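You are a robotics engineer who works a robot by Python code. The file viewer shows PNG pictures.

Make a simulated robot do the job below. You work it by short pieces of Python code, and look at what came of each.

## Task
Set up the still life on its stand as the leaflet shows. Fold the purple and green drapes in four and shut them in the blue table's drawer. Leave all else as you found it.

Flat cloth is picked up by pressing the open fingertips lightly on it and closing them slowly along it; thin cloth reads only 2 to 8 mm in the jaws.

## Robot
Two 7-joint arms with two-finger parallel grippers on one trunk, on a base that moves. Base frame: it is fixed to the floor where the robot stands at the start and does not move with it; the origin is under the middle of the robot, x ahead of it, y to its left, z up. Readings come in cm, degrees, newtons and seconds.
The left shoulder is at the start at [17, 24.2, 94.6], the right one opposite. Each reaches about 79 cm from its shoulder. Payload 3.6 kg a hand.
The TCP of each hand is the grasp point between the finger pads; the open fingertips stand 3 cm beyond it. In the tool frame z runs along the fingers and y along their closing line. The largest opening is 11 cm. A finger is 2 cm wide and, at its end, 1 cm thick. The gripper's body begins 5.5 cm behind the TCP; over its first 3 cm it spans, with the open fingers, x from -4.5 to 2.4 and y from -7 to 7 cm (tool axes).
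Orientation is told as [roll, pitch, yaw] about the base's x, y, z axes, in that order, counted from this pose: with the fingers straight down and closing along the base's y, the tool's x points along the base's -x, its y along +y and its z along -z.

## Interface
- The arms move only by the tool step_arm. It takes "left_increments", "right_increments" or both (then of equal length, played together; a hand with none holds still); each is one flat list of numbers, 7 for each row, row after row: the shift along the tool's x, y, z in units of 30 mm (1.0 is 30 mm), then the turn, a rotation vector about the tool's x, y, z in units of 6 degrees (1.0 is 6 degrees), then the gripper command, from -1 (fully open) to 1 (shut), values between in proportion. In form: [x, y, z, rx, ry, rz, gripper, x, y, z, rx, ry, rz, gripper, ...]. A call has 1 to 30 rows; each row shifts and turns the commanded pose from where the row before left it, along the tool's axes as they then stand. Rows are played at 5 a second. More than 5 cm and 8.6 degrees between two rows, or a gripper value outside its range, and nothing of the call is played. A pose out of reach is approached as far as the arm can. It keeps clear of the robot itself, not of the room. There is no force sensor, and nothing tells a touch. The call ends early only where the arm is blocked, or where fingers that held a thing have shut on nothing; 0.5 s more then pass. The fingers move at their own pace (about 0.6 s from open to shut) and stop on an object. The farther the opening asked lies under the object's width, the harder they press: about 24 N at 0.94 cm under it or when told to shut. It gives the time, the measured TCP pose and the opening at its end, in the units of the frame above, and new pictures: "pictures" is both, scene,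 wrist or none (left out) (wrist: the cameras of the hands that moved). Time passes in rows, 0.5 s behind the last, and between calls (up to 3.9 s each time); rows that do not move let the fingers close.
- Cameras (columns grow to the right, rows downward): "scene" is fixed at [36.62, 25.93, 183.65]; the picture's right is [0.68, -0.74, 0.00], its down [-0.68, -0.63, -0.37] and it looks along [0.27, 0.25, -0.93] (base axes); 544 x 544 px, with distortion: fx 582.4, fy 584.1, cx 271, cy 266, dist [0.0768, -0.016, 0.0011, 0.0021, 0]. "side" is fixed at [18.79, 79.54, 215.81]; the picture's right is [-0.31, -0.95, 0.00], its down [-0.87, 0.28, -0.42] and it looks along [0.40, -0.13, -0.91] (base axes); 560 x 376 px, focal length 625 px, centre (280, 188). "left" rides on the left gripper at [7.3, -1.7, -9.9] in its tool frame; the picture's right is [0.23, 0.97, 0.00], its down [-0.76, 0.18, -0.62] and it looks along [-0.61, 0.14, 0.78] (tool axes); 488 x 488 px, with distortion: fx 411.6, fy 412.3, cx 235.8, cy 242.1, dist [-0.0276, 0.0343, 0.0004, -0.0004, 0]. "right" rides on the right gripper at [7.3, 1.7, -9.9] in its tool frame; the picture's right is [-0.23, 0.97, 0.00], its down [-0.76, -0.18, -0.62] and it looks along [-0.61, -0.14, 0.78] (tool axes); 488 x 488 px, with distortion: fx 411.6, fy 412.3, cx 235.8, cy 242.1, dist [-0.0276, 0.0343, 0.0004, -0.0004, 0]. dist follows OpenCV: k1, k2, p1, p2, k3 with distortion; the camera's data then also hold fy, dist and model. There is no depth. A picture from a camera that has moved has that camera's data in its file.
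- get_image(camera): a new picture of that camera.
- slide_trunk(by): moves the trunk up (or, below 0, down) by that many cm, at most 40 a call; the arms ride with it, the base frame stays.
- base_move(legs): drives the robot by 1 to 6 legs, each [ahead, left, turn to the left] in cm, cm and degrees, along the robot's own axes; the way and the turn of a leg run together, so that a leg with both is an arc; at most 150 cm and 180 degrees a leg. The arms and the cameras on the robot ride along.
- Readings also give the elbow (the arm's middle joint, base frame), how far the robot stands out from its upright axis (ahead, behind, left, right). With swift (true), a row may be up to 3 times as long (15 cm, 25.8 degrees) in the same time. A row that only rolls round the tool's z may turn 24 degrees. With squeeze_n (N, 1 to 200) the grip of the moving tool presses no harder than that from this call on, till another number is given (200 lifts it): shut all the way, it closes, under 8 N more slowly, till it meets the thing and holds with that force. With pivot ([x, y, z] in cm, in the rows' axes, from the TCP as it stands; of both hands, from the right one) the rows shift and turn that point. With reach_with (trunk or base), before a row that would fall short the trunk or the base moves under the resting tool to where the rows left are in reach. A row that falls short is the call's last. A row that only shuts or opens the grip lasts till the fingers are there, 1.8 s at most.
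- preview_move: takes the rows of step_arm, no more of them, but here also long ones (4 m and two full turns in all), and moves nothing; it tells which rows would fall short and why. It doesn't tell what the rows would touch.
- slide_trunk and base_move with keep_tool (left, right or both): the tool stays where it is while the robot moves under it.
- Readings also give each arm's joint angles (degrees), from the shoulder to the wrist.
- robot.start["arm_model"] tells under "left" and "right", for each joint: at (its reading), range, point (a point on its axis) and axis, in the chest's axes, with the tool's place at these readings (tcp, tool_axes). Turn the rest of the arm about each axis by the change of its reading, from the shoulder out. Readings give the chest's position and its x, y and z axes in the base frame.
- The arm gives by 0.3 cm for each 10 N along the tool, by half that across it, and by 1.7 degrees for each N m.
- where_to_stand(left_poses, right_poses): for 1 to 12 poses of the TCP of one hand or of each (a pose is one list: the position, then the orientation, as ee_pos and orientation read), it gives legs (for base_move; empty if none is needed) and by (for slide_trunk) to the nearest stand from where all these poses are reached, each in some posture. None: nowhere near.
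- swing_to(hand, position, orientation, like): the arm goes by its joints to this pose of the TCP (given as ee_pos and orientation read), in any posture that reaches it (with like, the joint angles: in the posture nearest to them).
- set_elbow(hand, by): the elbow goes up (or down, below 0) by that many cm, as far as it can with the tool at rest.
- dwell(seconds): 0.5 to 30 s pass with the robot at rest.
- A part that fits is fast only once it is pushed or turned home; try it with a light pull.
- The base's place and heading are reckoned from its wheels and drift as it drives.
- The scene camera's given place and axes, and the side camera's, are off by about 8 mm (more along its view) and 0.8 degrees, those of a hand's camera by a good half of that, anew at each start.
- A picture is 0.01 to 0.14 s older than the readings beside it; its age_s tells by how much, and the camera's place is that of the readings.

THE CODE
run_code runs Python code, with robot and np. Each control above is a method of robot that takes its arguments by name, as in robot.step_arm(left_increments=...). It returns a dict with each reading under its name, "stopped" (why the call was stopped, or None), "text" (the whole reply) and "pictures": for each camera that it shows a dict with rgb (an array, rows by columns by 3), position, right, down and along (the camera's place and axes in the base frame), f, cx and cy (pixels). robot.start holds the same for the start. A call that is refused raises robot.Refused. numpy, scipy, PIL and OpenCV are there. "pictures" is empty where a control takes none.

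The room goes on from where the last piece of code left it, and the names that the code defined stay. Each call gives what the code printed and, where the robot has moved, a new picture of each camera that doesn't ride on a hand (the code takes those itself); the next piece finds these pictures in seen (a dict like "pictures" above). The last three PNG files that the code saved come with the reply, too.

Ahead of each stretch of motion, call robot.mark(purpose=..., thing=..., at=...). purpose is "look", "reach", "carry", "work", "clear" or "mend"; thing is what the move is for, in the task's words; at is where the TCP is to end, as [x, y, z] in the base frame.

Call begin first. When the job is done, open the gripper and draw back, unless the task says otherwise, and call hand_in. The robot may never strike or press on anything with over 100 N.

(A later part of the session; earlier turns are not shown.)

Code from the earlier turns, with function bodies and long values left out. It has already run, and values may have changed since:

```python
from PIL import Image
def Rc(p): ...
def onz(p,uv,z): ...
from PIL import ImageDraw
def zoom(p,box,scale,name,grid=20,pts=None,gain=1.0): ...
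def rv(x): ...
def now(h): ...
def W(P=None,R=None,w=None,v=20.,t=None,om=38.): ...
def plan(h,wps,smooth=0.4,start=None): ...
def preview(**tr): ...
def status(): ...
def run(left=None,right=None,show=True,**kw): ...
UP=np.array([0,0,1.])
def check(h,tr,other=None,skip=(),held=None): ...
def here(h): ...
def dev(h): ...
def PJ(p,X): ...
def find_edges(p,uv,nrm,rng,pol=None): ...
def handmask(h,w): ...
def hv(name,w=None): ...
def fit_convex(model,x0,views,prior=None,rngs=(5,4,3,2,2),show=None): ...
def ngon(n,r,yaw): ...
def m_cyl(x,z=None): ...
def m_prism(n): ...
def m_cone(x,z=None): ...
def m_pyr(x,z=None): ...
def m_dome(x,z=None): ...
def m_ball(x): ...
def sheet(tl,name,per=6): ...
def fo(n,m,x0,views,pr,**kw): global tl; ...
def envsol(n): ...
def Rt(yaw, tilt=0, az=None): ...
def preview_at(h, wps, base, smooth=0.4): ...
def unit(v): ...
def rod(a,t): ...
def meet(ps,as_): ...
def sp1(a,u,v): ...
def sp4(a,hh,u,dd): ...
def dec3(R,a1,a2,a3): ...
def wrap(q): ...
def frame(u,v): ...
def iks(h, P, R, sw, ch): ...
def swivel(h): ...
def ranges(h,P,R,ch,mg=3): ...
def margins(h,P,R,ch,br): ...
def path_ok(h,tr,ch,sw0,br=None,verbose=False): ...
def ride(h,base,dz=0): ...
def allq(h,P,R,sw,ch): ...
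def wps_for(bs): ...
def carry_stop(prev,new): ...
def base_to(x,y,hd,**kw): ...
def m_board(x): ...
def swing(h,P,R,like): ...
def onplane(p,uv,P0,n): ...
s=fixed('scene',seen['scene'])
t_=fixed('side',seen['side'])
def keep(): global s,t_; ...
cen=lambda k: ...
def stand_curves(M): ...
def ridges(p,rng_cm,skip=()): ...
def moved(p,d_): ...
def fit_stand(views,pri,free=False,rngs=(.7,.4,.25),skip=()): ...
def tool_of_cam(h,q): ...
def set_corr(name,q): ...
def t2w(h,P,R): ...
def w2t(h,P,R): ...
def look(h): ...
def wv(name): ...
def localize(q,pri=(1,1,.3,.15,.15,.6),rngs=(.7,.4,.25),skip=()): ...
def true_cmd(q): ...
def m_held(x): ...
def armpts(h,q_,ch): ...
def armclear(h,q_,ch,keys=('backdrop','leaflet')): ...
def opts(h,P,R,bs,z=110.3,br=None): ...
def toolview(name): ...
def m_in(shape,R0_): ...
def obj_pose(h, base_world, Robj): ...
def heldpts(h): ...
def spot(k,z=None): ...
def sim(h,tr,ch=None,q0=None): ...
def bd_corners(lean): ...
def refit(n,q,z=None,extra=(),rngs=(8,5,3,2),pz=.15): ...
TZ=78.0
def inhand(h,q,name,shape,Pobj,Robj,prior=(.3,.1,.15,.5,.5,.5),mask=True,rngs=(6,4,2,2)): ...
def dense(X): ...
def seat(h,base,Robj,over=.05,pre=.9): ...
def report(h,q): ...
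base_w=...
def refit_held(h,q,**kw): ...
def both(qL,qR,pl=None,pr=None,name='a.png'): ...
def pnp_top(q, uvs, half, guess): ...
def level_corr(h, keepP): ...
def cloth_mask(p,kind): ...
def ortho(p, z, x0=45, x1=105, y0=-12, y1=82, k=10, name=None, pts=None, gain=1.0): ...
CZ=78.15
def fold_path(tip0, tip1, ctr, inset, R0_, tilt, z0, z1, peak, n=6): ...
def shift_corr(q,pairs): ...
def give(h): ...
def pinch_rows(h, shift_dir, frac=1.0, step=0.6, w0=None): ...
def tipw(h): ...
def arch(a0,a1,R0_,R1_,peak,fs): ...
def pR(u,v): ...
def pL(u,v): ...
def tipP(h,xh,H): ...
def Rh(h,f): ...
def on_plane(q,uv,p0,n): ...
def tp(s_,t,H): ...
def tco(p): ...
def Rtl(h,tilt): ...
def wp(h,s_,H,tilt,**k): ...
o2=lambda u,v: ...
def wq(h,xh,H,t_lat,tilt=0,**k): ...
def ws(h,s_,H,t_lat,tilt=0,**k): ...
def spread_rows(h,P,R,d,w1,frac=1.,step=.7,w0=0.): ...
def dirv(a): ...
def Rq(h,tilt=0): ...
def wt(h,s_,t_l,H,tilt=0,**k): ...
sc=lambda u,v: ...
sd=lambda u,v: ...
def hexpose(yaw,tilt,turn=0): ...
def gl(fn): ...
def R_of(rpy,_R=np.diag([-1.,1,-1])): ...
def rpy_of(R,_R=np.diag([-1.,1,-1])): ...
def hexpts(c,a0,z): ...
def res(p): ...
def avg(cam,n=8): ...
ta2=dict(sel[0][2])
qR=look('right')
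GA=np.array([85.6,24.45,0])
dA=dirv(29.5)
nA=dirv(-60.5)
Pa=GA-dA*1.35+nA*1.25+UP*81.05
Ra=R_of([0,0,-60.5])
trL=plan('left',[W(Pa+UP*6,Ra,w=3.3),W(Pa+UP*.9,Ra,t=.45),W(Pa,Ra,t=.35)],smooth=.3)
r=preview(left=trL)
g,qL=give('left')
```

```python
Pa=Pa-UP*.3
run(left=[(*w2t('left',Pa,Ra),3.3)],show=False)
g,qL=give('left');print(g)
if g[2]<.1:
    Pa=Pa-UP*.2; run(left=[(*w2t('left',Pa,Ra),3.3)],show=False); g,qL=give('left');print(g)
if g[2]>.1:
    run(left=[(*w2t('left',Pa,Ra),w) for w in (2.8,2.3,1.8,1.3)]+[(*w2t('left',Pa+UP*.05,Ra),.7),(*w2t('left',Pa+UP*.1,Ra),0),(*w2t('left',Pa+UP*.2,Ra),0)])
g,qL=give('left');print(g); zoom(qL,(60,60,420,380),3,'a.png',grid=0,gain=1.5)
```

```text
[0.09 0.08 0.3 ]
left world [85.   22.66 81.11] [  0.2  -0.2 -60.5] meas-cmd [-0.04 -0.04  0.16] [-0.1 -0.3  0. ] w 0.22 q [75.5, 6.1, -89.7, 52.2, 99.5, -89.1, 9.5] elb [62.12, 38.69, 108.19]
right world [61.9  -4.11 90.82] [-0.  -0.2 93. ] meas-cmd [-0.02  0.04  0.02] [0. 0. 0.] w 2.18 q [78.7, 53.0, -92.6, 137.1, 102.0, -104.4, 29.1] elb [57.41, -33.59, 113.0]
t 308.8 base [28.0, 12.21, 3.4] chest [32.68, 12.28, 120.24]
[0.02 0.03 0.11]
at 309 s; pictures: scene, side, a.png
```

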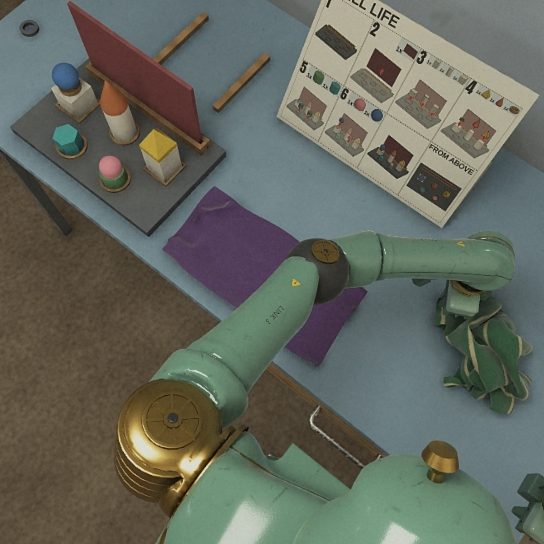

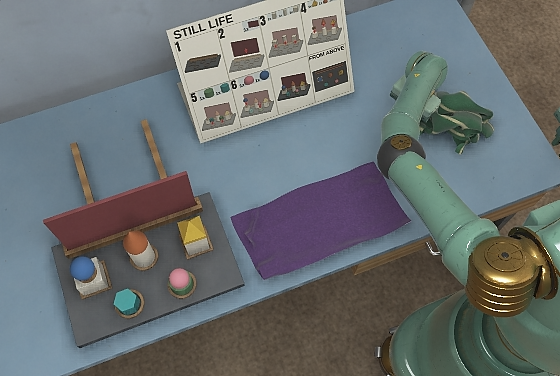

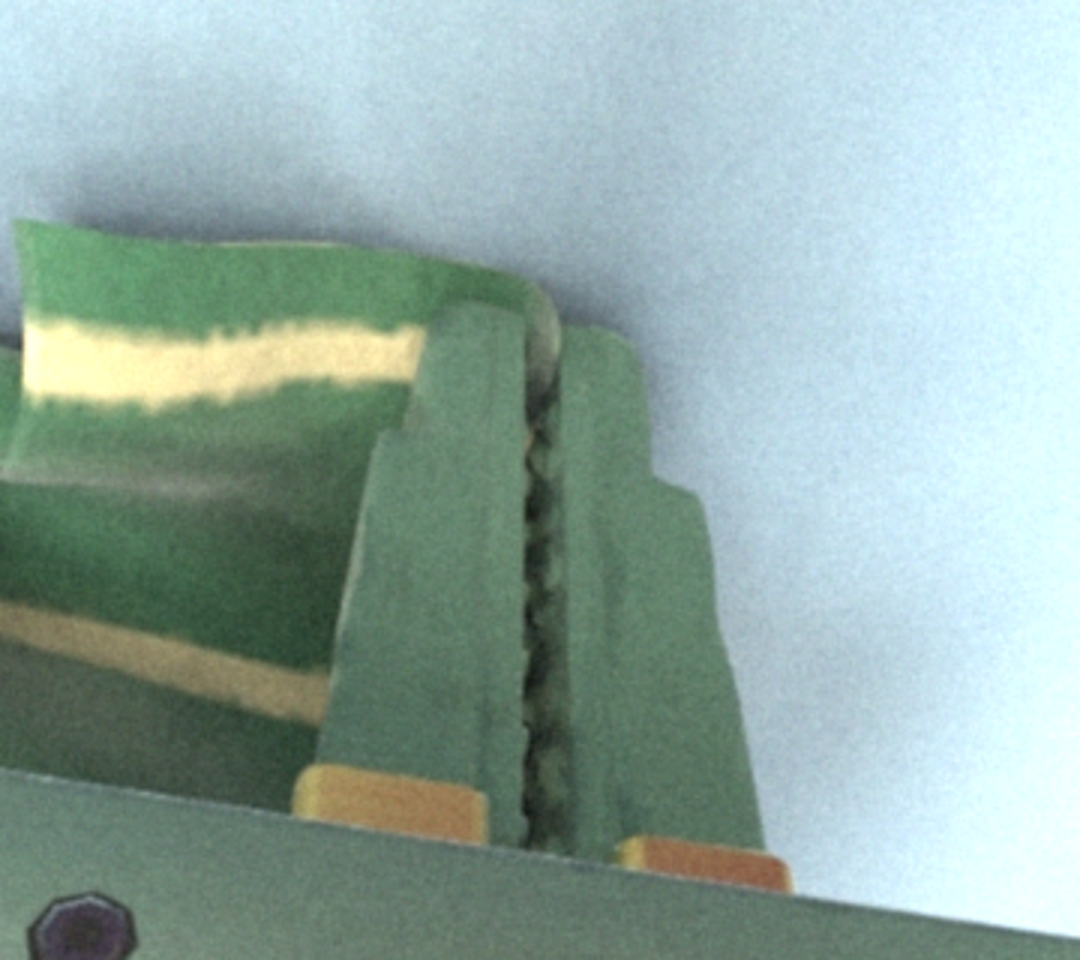

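```python
P,R=now('left')
def tilt_to(R,tilt,az): ax=np.array([np.sin(np.radians(az)),-np.cos(np.radians(az)),0]); return rv(ax*tilt)@R
Rtop=tilt_to(R,58,-40); Ptop=np.array([78,14,139.])-3*Rtop[:,2]
trL=plan('left',[W(P+UP*8+[0,-1.5,0],R,t=.6),W(np.array([81,17,112.]),tilt_to(R,25,-40),v=22),W(Ptop,Rtop,v=22)],smooth=.6)
trR=plan('right',[W(t=1.),W(np.array([67,-11,103.]),Rt(68,58,68),w=4.5,t=2.)],smooth=.5)
r=preview(left=trL,right=trR); check('left',trL); o=sim('left',trL); check('right',trR); o=sim('right',trR)
```

```text
19 rows: every row is in reach
left 19 rows; least clearance: [(0.5, 'table', 0), (11.3, 'leaflet', 0), (46.4, 'stand', 0), (48.6, 'backdrop', 0), (55.4, 'pyr', 7)]
left min-norm sim: end [122.  23. -60.  98. 112. -93.  45.] elbow [ 58.91  48.1  133.49] arm clearance [20. 21. 22. 23. 25. 28. 31. 34. 36. 36. 37. 38. 38. 39. 41. 42. 43. 44. 44.] err 0.01
right 18 rows; least clearance: [(9.8, 'table', 0), (46.4, 'leaflet', 0), (75.7, 'stand', 0), (79.0, 'pyr', 0), (80.2, 'backdrop', 6), (83.9, 'box', 9)]
right min-norm sim: end [ 70.  98. -80. 134. 138. -34. -51.] elbow [ 36.92 -43.04 121.11] arm clearance [56. 56. 56. 56. 56. 56. 57. 59. 61. 63. 64. 66. 68. 69. 71. 72. 73. 73.] err 0.01
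at 309 s; pictures: scene, side
```

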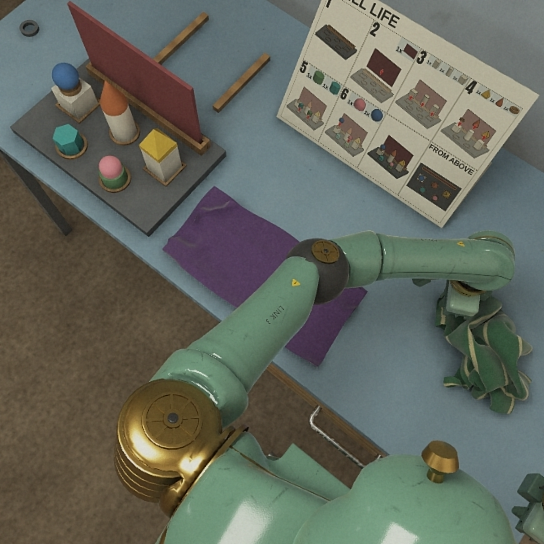

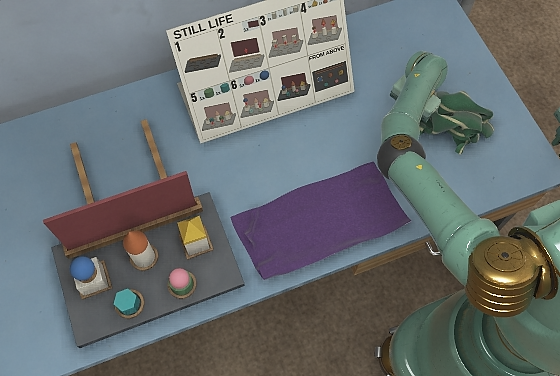

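```python
robot.mark(purpose='work',thing='green drape',at=[float(x) for x in Ptop])
run(left=trL,right=trR)
keep(); qL=look('left');qR=look('right')
Image.fromarray(np.hstack([zoom(qL,(0,0,488,488),1.5,None,grid=0,gain=1.2),zoom(qR,(0,0,488,488),1.5,None,grid=0,gain=1.2)])).save('a.png')
```

```text
left world [ 76.06  15.66 140.6 ] [ 28.9 -52.7 -74.8] meas-cmd [0.01 0.02 0.01] [-0.2  0.2  0.1] w 0.22 q [123.2, 24.0, -61.4, 97.7, 112.6, -91.7, 45.2] elb [58.5, 48.4, 134.0]
right world [ 67.03 -10.95 103.  ] [ -0.  -58.1  67.9] meas-cmd [ 0.03  0.05 -0.  ] [ 0.1 -0.  -0.2] w 4.29 q [69.5, 98.0, -79.0, 134.5, 138.0, -33.6, -50.6] elb [36.9, -43.0, 121.21]
t 313.2 base [27.99, 12.21, 3.4] chest [32.7, 12.27, 120.23]
at 315 s; pictures: scene, side, a.png
```

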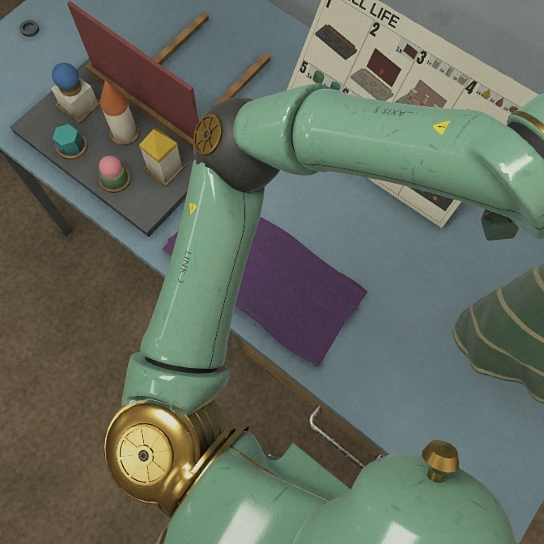

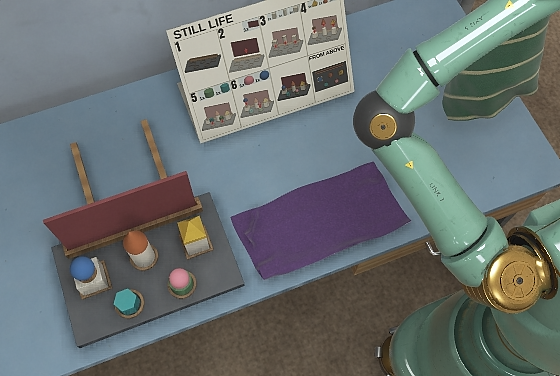

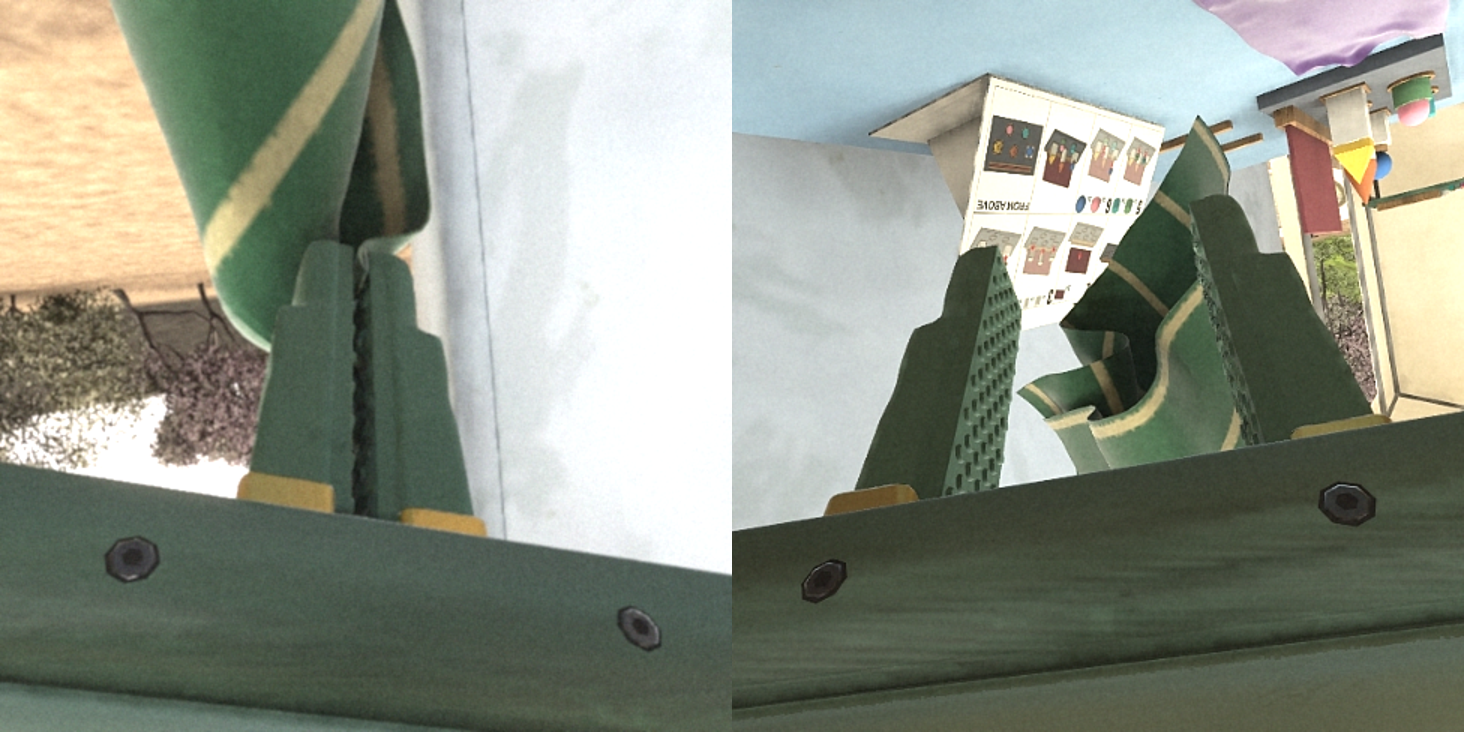

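```python
def avgh(h,n=6):
    qs=[look(h) for _ in range(n)]; q_=dict(qs[-1]); q_['rgb']=np.mean([i['rgb'] for i in qs],0).round().astype(np.uint8); return q_
qs=[look('right') for _ in range(3)]; print([np.abs(qs[0]['rgb'].astype(int)-x['rgb']).mean().round(2) for x in qs[1:]+[qR]])
qR=qs[-1]; keep()
im=zoom(qR,(170,60,370,320),5,None,grid=20,gain=1.7); im.save('a.png')
zoom(s,(430,240,544,420),6,'b.png',grid=20,gain=2.);zoom(t_,(420,0,560,140),7,'c.png',grid=20,gain=1.8)
print(qR['position'],qR['along'])
```

```text
[np.float64(11.57), np.float64(9.81), np.float64(13.25)]
[ 61.33 -21.46 102.18] [0.5  0.86 0.1 ]
at 320 s; pictures: a.png, b.png, c.png
```

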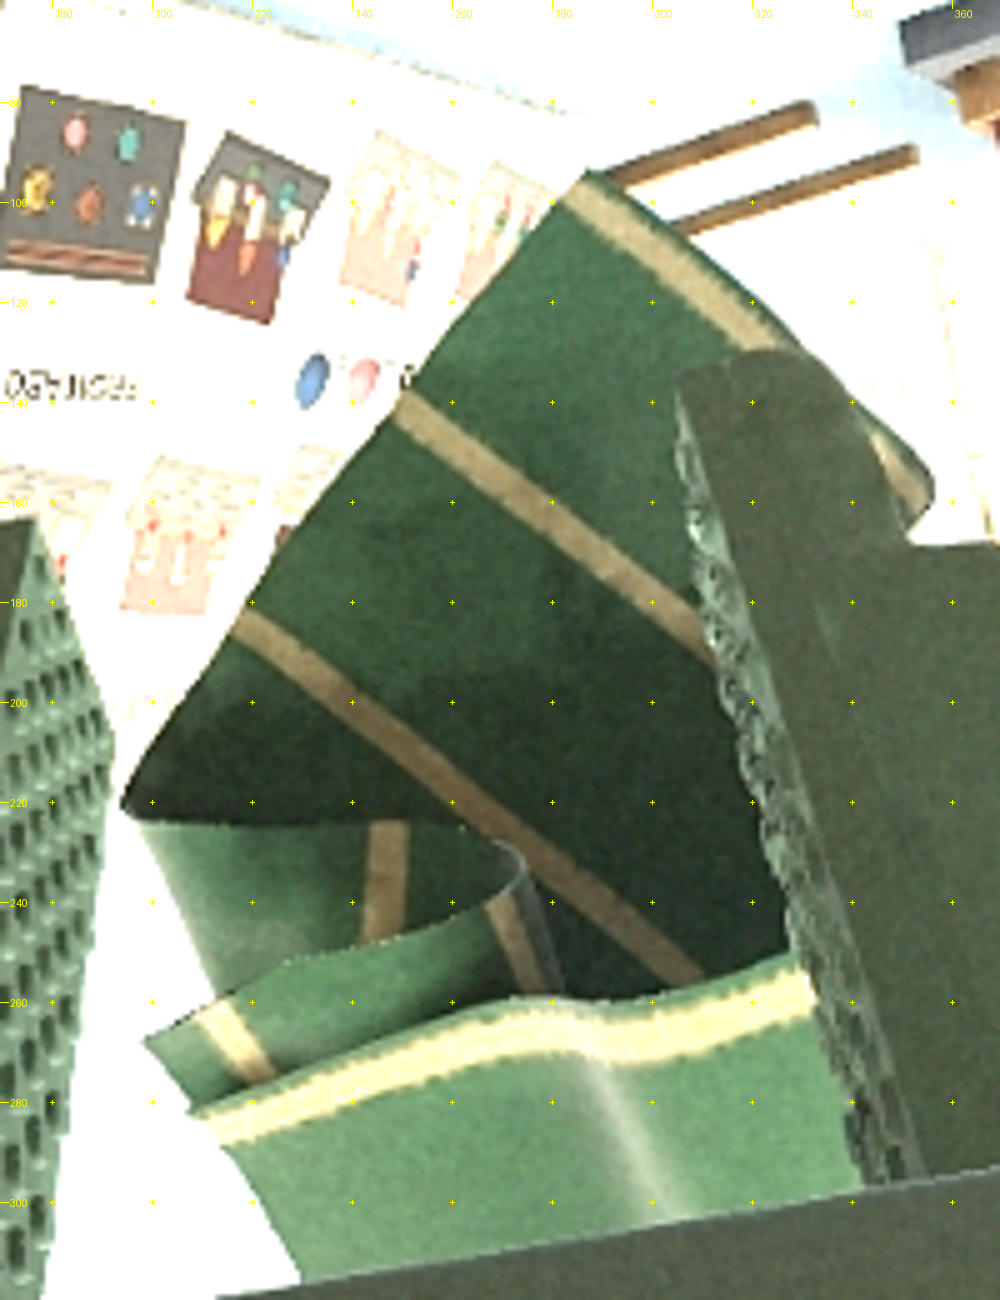

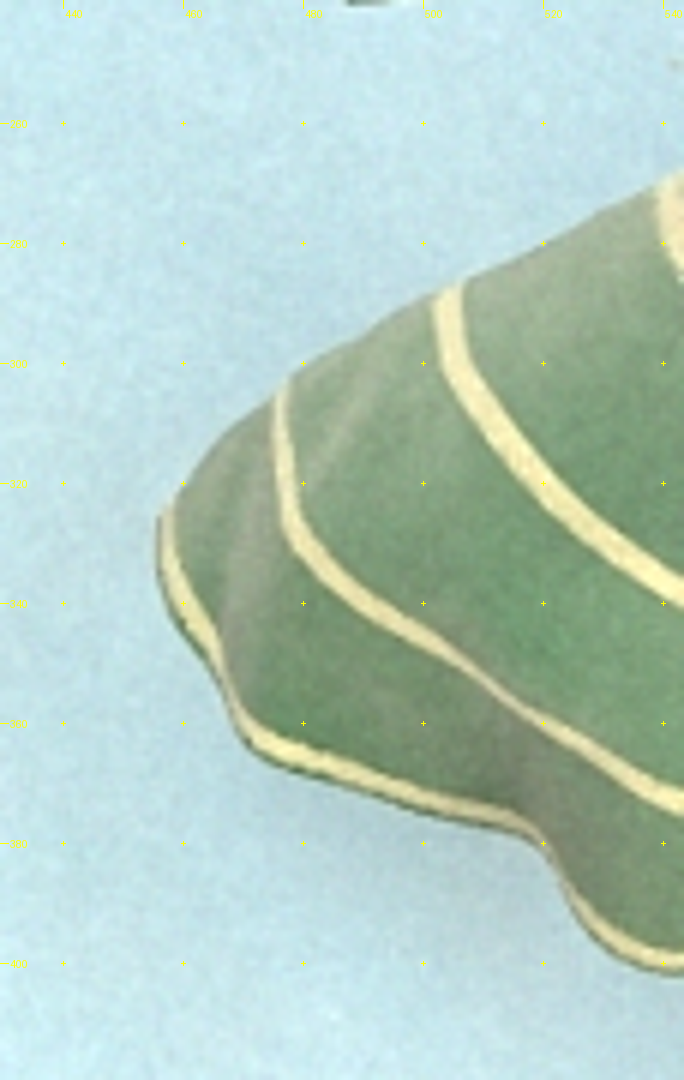

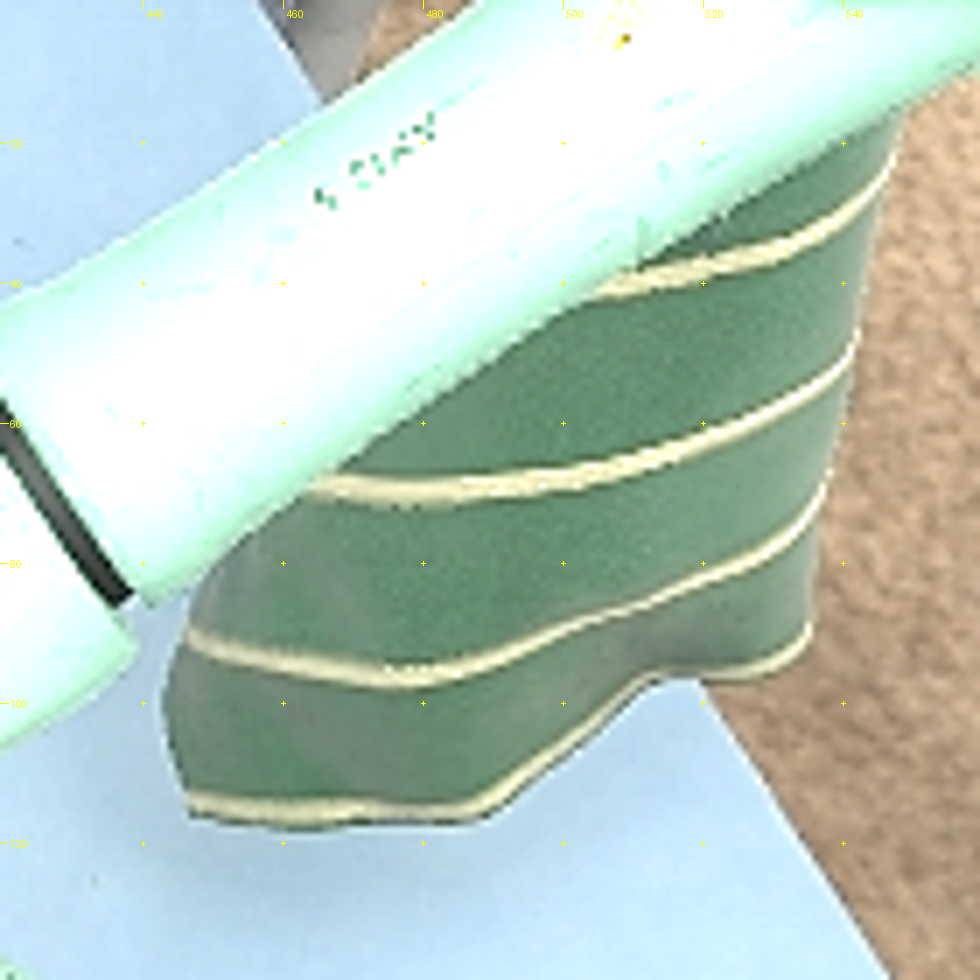

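```python
ims=[]
for i in range(12):
    q=look('right'); ims.append(np.array(zoom(q,(170,200,330,320),2.2,None,grid=20,gain=1.5)))
Image.fromarray(np.vstack([np.hstack(ims[i*4:i*4+4]) for i in range(3)])).save('a.png')
```

```text
at 320 s; pictures: a.png
```

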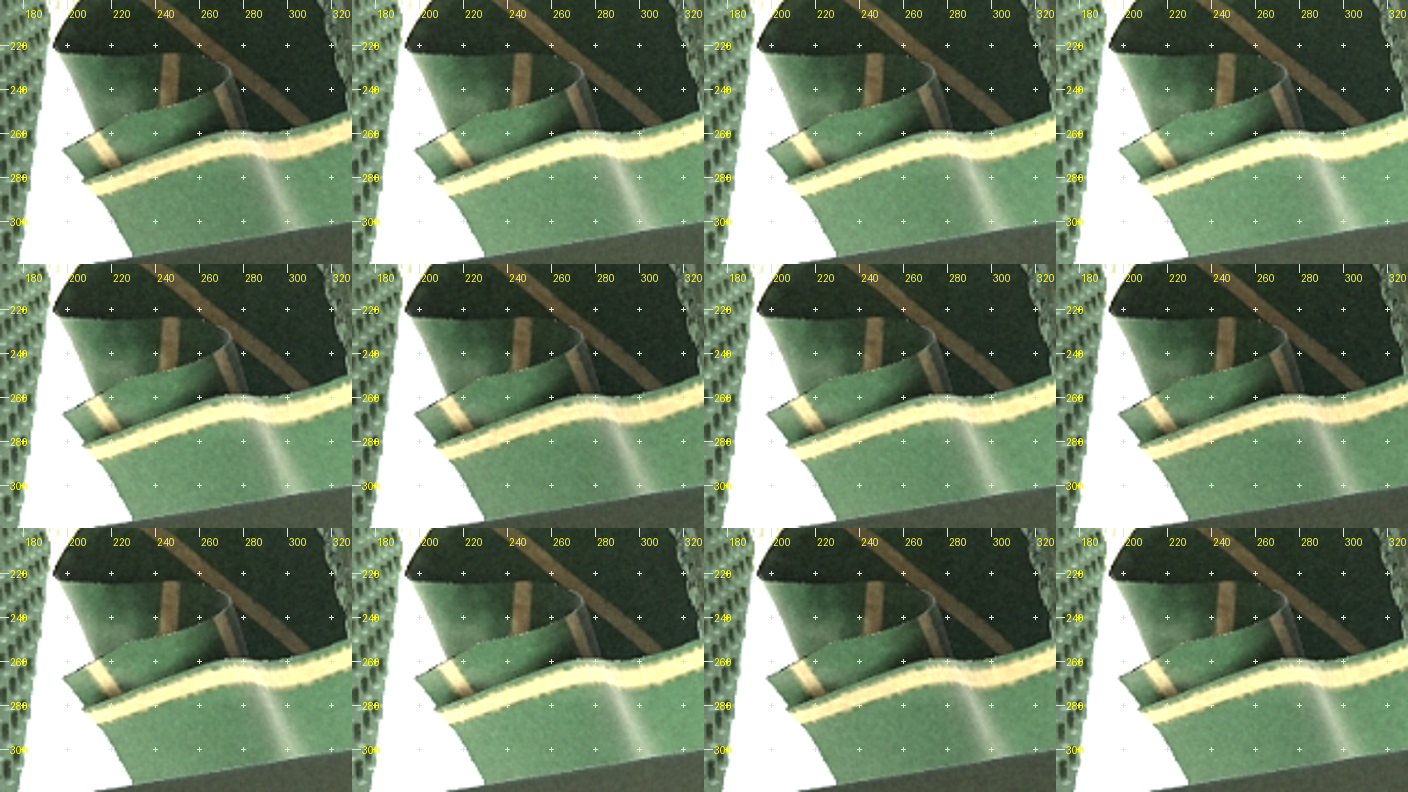

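```python
keep(); qR=look('right')
def rayw(q,uv):
    c=q['position']; a=onz(q,uv,c[2]-50); d=unit(a-c); return d*np.sign(d@q['along'])
pts=[]
for uv in ((207,281),(240,269),(275,259),(300,259),(328,250),(199,267),(288,94),(355,155)):
    d=rayw(qR,uv); L=[qR['position']+d*k for k in (28,31,34,37,40,43,46)]; pts+=L; print(uv,d.round(3),L[2].round(1),L[4].round(1))
pts=np.array(pts)
def dots(q,box,k,name,gain):
    im=zoom(q,box,k,None,grid=0,gain=gain); dr=ImageDraw.Draw(im); uv=PJ(q,pts); cols=['red','orange','yellow','white','cyan','magenta','blue','black']
    for i,(u,v) in enumerate(uv):
        x,y=(u+.5-box[0])*k,(v+.5-box[1])*k; dr.ellipse([x-3,y-3,x+3,y+3],fill=cols[i//7]); dr.text((x+4,y-4),str(28+3*(i%7)),fill=cols[i//7])
    im.save(name)
dots(s,(430,250,620,450),5,'a.png',1.8);dots(t_,(420,0,620,140),6,'b.png',1.5)
```

```text
(207, 281) [0.57 0.8  0.18] [ 80.7   5.8 108.3] [ 84.1  10.6 109.4]
(240, 269) [0.5  0.85 0.17] [ 78.3   7.4 107.9] [ 81.3  12.5 108.9]
(275, 259) [0.42 0.89 0.16] [ 75.7   8.9 107.7] [ 78.2  14.2 108.6]
(300, 259) [0.37 0.91 0.17] [ 73.8   9.6 108. ] [ 76.   15.1 109.1]
(328, 250) [0.3  0.94 0.16] [ 71.6  10.5 107.7] [ 73.5  16.1 108.7]
(199, 267) [0.58 0.8  0.14] [ 81.1   5.8 107.1] [ 84.6  10.6 107.9]
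(288, 94) [ 0.33  0.92 -0.21] [72.4  9.9 95.1] [74.3 15.4 93.9]
(355, 155) [ 0.21  0.98 -0.04] [ 68.6  11.7 100.7] [ 69.8  17.6 100.5]
at 320 s; pictures: a.png, b.png
```

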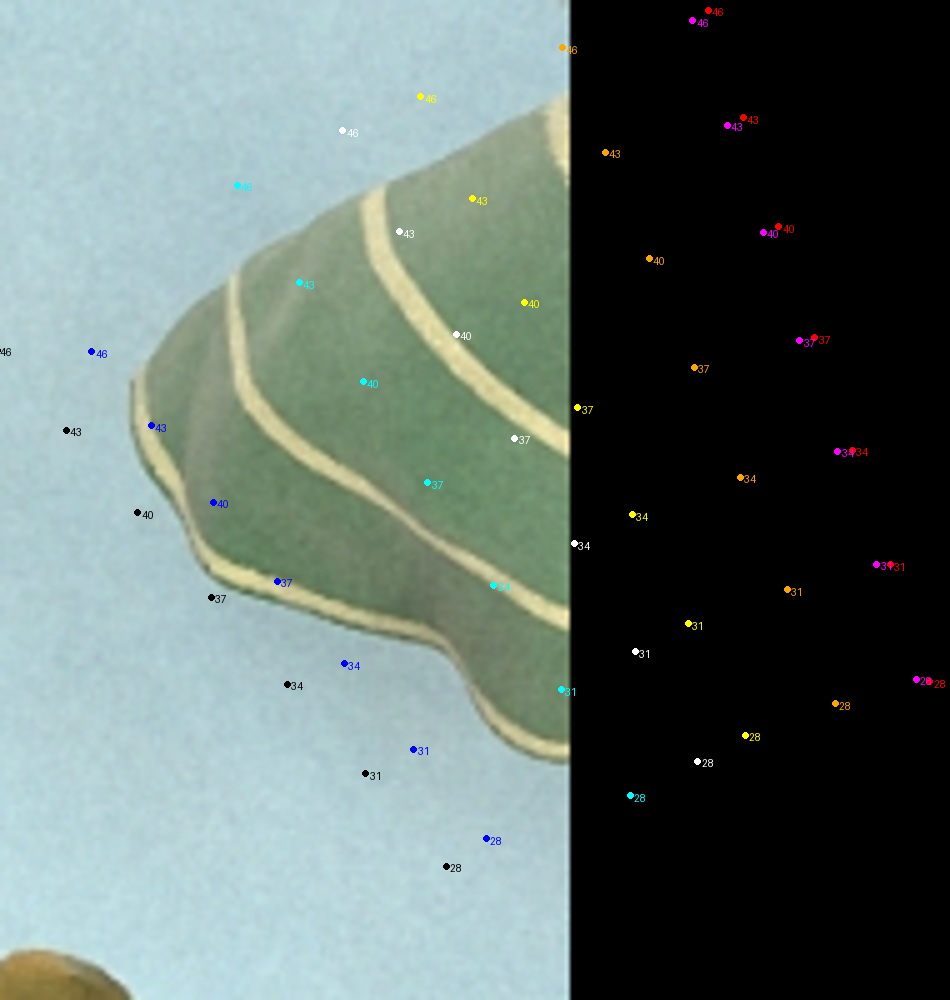

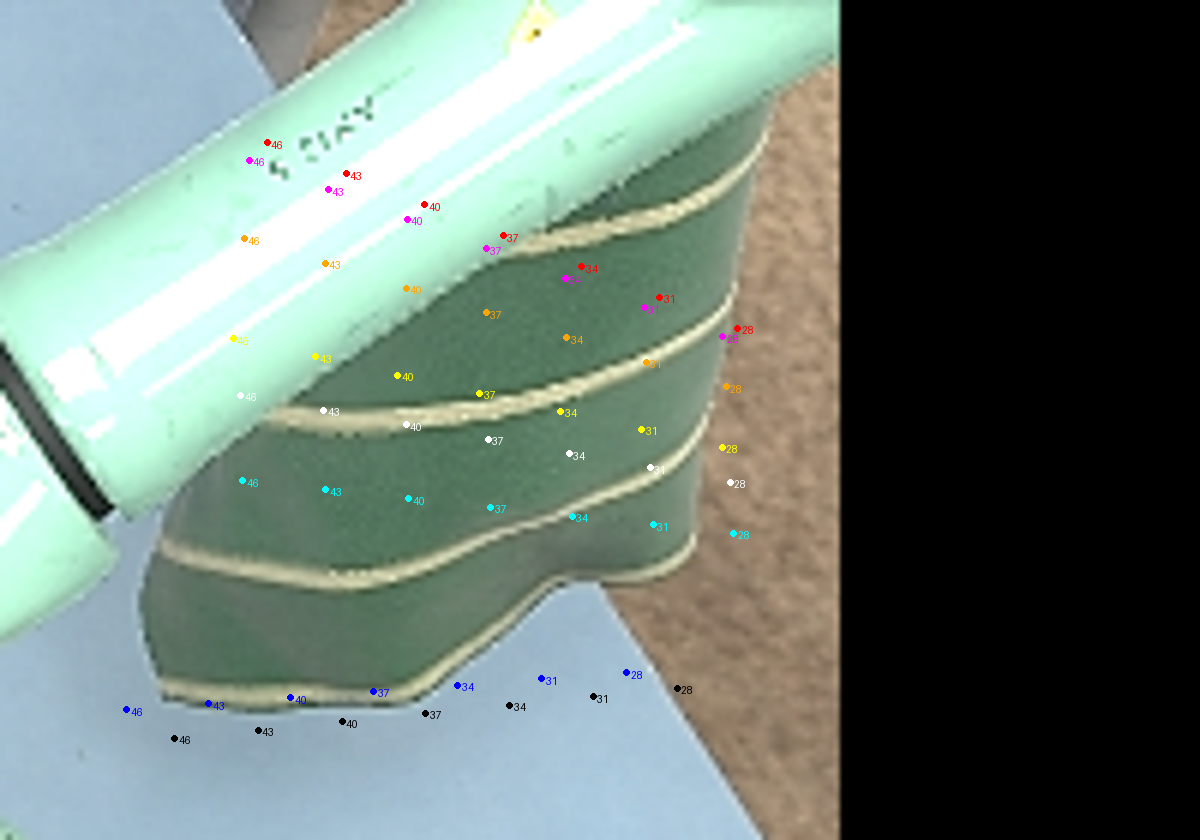

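```python
P,R=now('left'); tipL=P+3*R[:,2]
wps=[]
for f in (.25,.5,.75,1):
    Rn=rv(UP*-75*f)@R; wps.append(W(tipL+(np.array([71,17,133.])-tipL)*f-3*Rn[:,2],Rn,t=.6))
trL=plan('left',wps,smooth=.9)
Fg=np.array([64.5,12.2,103.5]); Rr=Rt(108,70,108)
trR=plan('right',[W(t=.6),W(Fg-Rr[:,2]*13,Rr,w=4.0,t=2.)],smooth=.5)
r=preview(left=trL,right=trR); check('left',trL,other=trR); o=sim('left',trL); check('right',trR); o=sim('right',trR)
o=sim('right',[(*w2t('right',Fg-Rr[:,2]*k,Rr),4.) for k in (9,5,1)],q0=o[-1][0])
if 'every row' in r['text']:
    robot.mark(purpose='reach',thing='green drape',at=[float(x) for x in Fg])
    run(left=trL,right=trR)
qR=look('right'); zoom(qR,(0,0,488,400),2.2,'a.png',grid=20,gain=1.4)
```

```text
17 rows: left hand would fall short: row 15 (row 15: joint 5 at its end (1 is at the shoulder); short by 0.3 cm and 3.0 degrees; another posture of the arm reaches the last pose; with reach_with the robot looks for a place from which the rows are in reach)
left 17 rows; least clearance: [(25.7, 'other hand', 15), (40.2, 'leaflet', 16), (53.8, 'table', 16), (57.0, 'backdrop', 13), (62.8, 'pyr', 12)]
left min-norm sim: end [  96.   12.  -31.   75.  163. -134.   -5.] elbow [ 63.63  43.44 121.76] arm clearance [44. 43. 42. 41. 40. 39. 38. 37. 37. 37. 37. 37. 37. 38. 38. 39. 39.] err 3.24
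right 16 rows; least clearance: [(22.3, 'table', 0), (46.5, 'leaflet', 15), (75.6, 'stand', 15), (75.8, 'backdrop', 15)]
right min-norm sim: end [ 70.  65. -66. 115. 163. -71. -54.] elbow [ 52.14 -37.91 113.68] arm clearance [73. 73. 73. 73. 72. 71. 70. 69. 68. 66. 65. 63. 62. 60. 59. 59.] err 0.02
right min-norm sim: end [ 69.  51. -74. 121. 140. -50. -48.] elbow [ 56.97 -32.89 110.04] arm clearance [56. 54. 52.] err 0.0
at 320 s; pictures: scene, side, a.png
```

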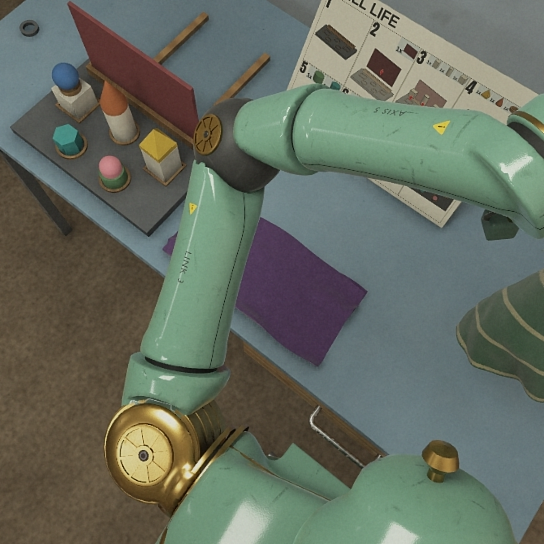

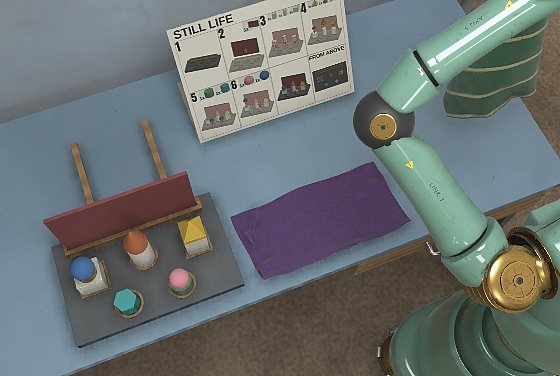

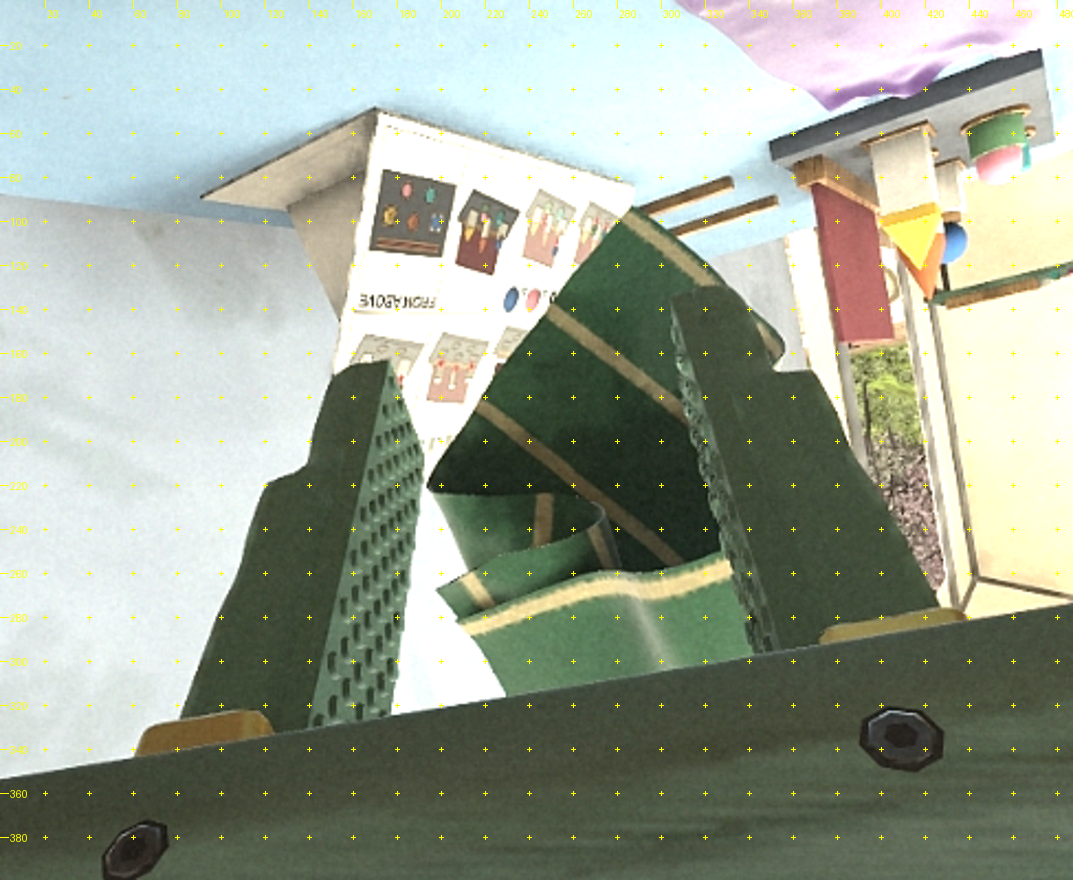

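```python
P,R=now('left'); tipL=P+3*R[:,2]
for rot,ax_,tlt,az in ((-65,(69,18,131.),55,110),(-70,(68,20,129.),50,108),(-60,(70,18,131.),55,112)):
    wps=[]
    for f in (.25,.5,.75,1):
        Rn=rv(UP*rot*f)@R; wps.append(W(tipL+(np.array(ax_)-tipL)*f-3*Rn[:,2],Rn,t=.55))
    trL=plan('left',wps,smooth=.9)
    Fg=np.array(ax_)+rv(UP*rot)@np.array([3,-7.5,-30]); Rr=Rt(az,tlt,az)
    trR=plan('right',[W(t=.6),W(Fg-Rr[:,2]*12,Rr,w=4.0,t=2.)],smooth=.5)
    print(rot,Fg.round(1)); r=preview(left=trL,right=trR); o=sim('left',trL); o=sim('right',trR)
    o=sim('right',[(*w2t('right',Fg-Rr[:,2]*k,Rr),4.) for k in (9,5,1)],q0=o[-1][0])
```

```text
-65 [ 63.5  12.1 101. ]
16 rows: every row is in reach
left min-norm sim: end [  97.   28.  -43.   93.  162. -107.  -16.] elbow [ 60.91  50.9  121.63] arm clearance [44. 43. 42. 41. 40. 38. 37. 36. 35. 35. 34. 34. 34. 34. 34. 34.] err 0.02
right min-norm sim: end [ 82.  61. -73. 120. 149. -72. -37.] elbow [ 54.8  -36.56 115.99] arm clearance [73. 73. 73. 73. 72. 71. 70. 68. 67. 65. 64. 62. 61. 59. 58. 58.] err 0.02
right min-norm sim: end [ 77.  48. -80. 123. 126. -56. -30.] elbow [ 58.91 -31.74 112.16] arm clearance [56. 54. 51.] err 0.0
-70 [62.  14.6 99. ]
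16 rows: every row is in reach
left min-norm sim: end [  88.   23.  -32.   94.  163. -121.   -7.] elbow [ 61.66  49.2  117.43] arm clearance [44. 43. 42. 41. 39. 37. 36. 35. 34. 34. 33. 33. 32. 32. 32. 33.] err 1.07
right min-norm sim: end [ 83.  57. -74. 126. 136. -68. -24.] elbow [ 56.46 -35.17 115.74] arm clearance [73. 73. 73. 73. 72. 71. 69. 68. 66. 65. 63. 61. 60. 58. 57. 57.] err 0.01
right min-norm sim: end [ 76.  43. -82. 126. 111. -56. -15.] elbow [ 60.48 -29.37 111.26] arm clearance [55. 53. 50.] err 0.0
-60 [ 65.   11.7 101. ]
16 rows: every row is in reach
left min-norm sim: end [  97.   29.  -43.   94.  157. -103.  -14.] elbow [ 60.63  51.44 121.6 ] arm clearance [44. 43. 42. 41. 40. 39. 37. 36. 36. 35. 34. 34. 34. 34. 33. 33.] err 0.01
right min-norm sim: end [ 83.  59. -73. 115. 152. -77. -39.] elbow [ 55.82 -35.75 115.94] arm clearance [73. 73. 73. 73. 72. 71. 70. 68. 66. 65. 63. 61. 60. 58. 57. 56.] err 0.02
right min-norm sim: end [ 77.  47. -79. 119. 131. -60. -35.] elbow [ 59.23 -31.38 112.17] arm clearance [55. 52. 50.] err 0.0
at 320 s; pictures: scene, side
```

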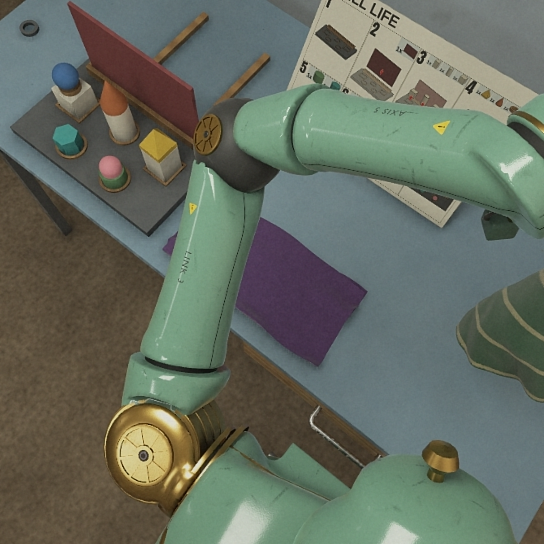

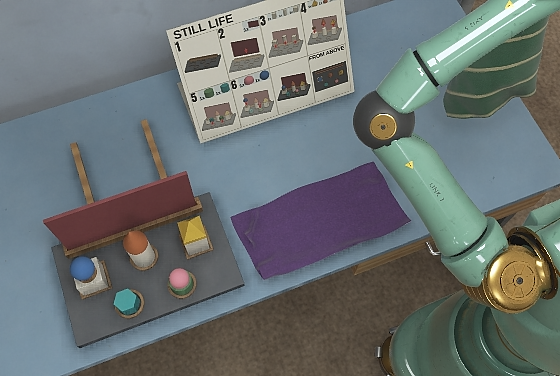

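```python
rot,ax_,tlt,az=-65,(69,18,131.),58,111
wps=[]
for f in (.25,.5,.75,1):
    Rn=rv(UP*rot*f)@R; wps.append(W(tipL+(np.array(ax_)-tipL)*f-3*Rn[:,2],Rn,t=.55))
trL=plan('left',wps,smooth=.9)
Fg=np.array(ax_)+rv(UP*rot)@np.array([3,-7.5,-30]); Rr=Rt(az,tlt,az)
trR=plan('right',[W(t=.6),W(Fg-Rr[:,2]*12-UP*2,Rr,w=4.0,t=2.)],smooth=.5)
r=preview(left=trL,right=trR)
if 'every row' in r['text']:
    robot.mark(purpose='reach',thing='green drape',at=[float(x) for x in Fg])
    run(left=trL,right=trR)
qR=look('right'); zoom(qR,(0,0,488,400),2.2,'a.png',grid=20,gain=1.4)
```

```text
16 rows: every row is in reach
left world [ 69.64  20.56 132.57] [  29.5  -52.8 -140.4] meas-cmd [-0.01  0.1  -0.02] [-0.2  0.1  0. ] w 0.22 q [96.6, 27.7, -43.1, 92.8, 161.7, -106.3, -15.6] elb [60.91, 51.0, 121.61]
right world [ 67.12   2.71 105.42] [ -0.4 -57.9 111.2] meas-cmd [0.01 0.1  0.06] [ 0.  -0.2 -0.1] w 4.0 q [79.5, 61.4, -76.0, 118.3, 150.4, -69.4, -45.6] elb [54.39, -36.69, 115.2]
t 323.0 base [27.99, 12.21, 3.4] chest [32.71, 12.3, 120.21]
at 324 s; pictures: scene, side, a.png
```

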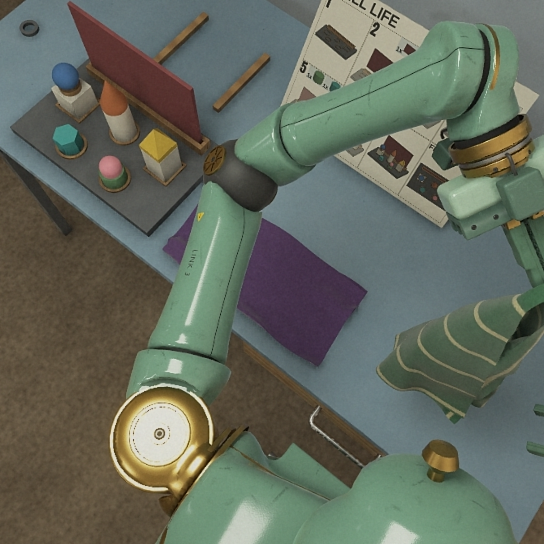

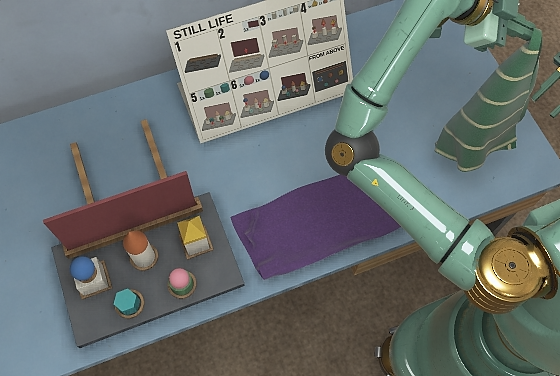

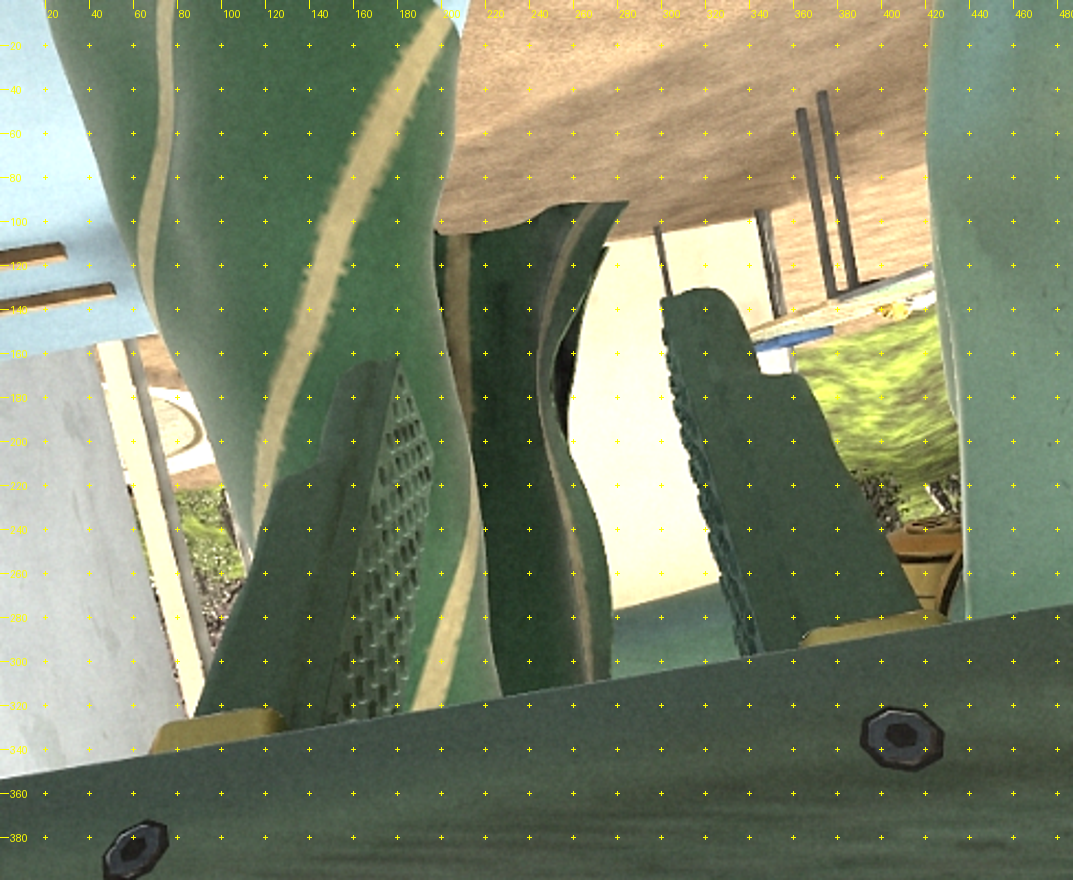

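```python
keep(); qR=look('right'); zoom(qR,(0,0,488,400),2.2,'a.png',grid=20,gain=1.5)
zoom(s,(380,270,544,460),5,'b.png',grid=20,gain=2.);zoom(t_,(400,20,560,190),6,'c.png',grid=20,gain=1.6)
```

```text
at 326 s; pictures: a.png, b.png, c.png
```

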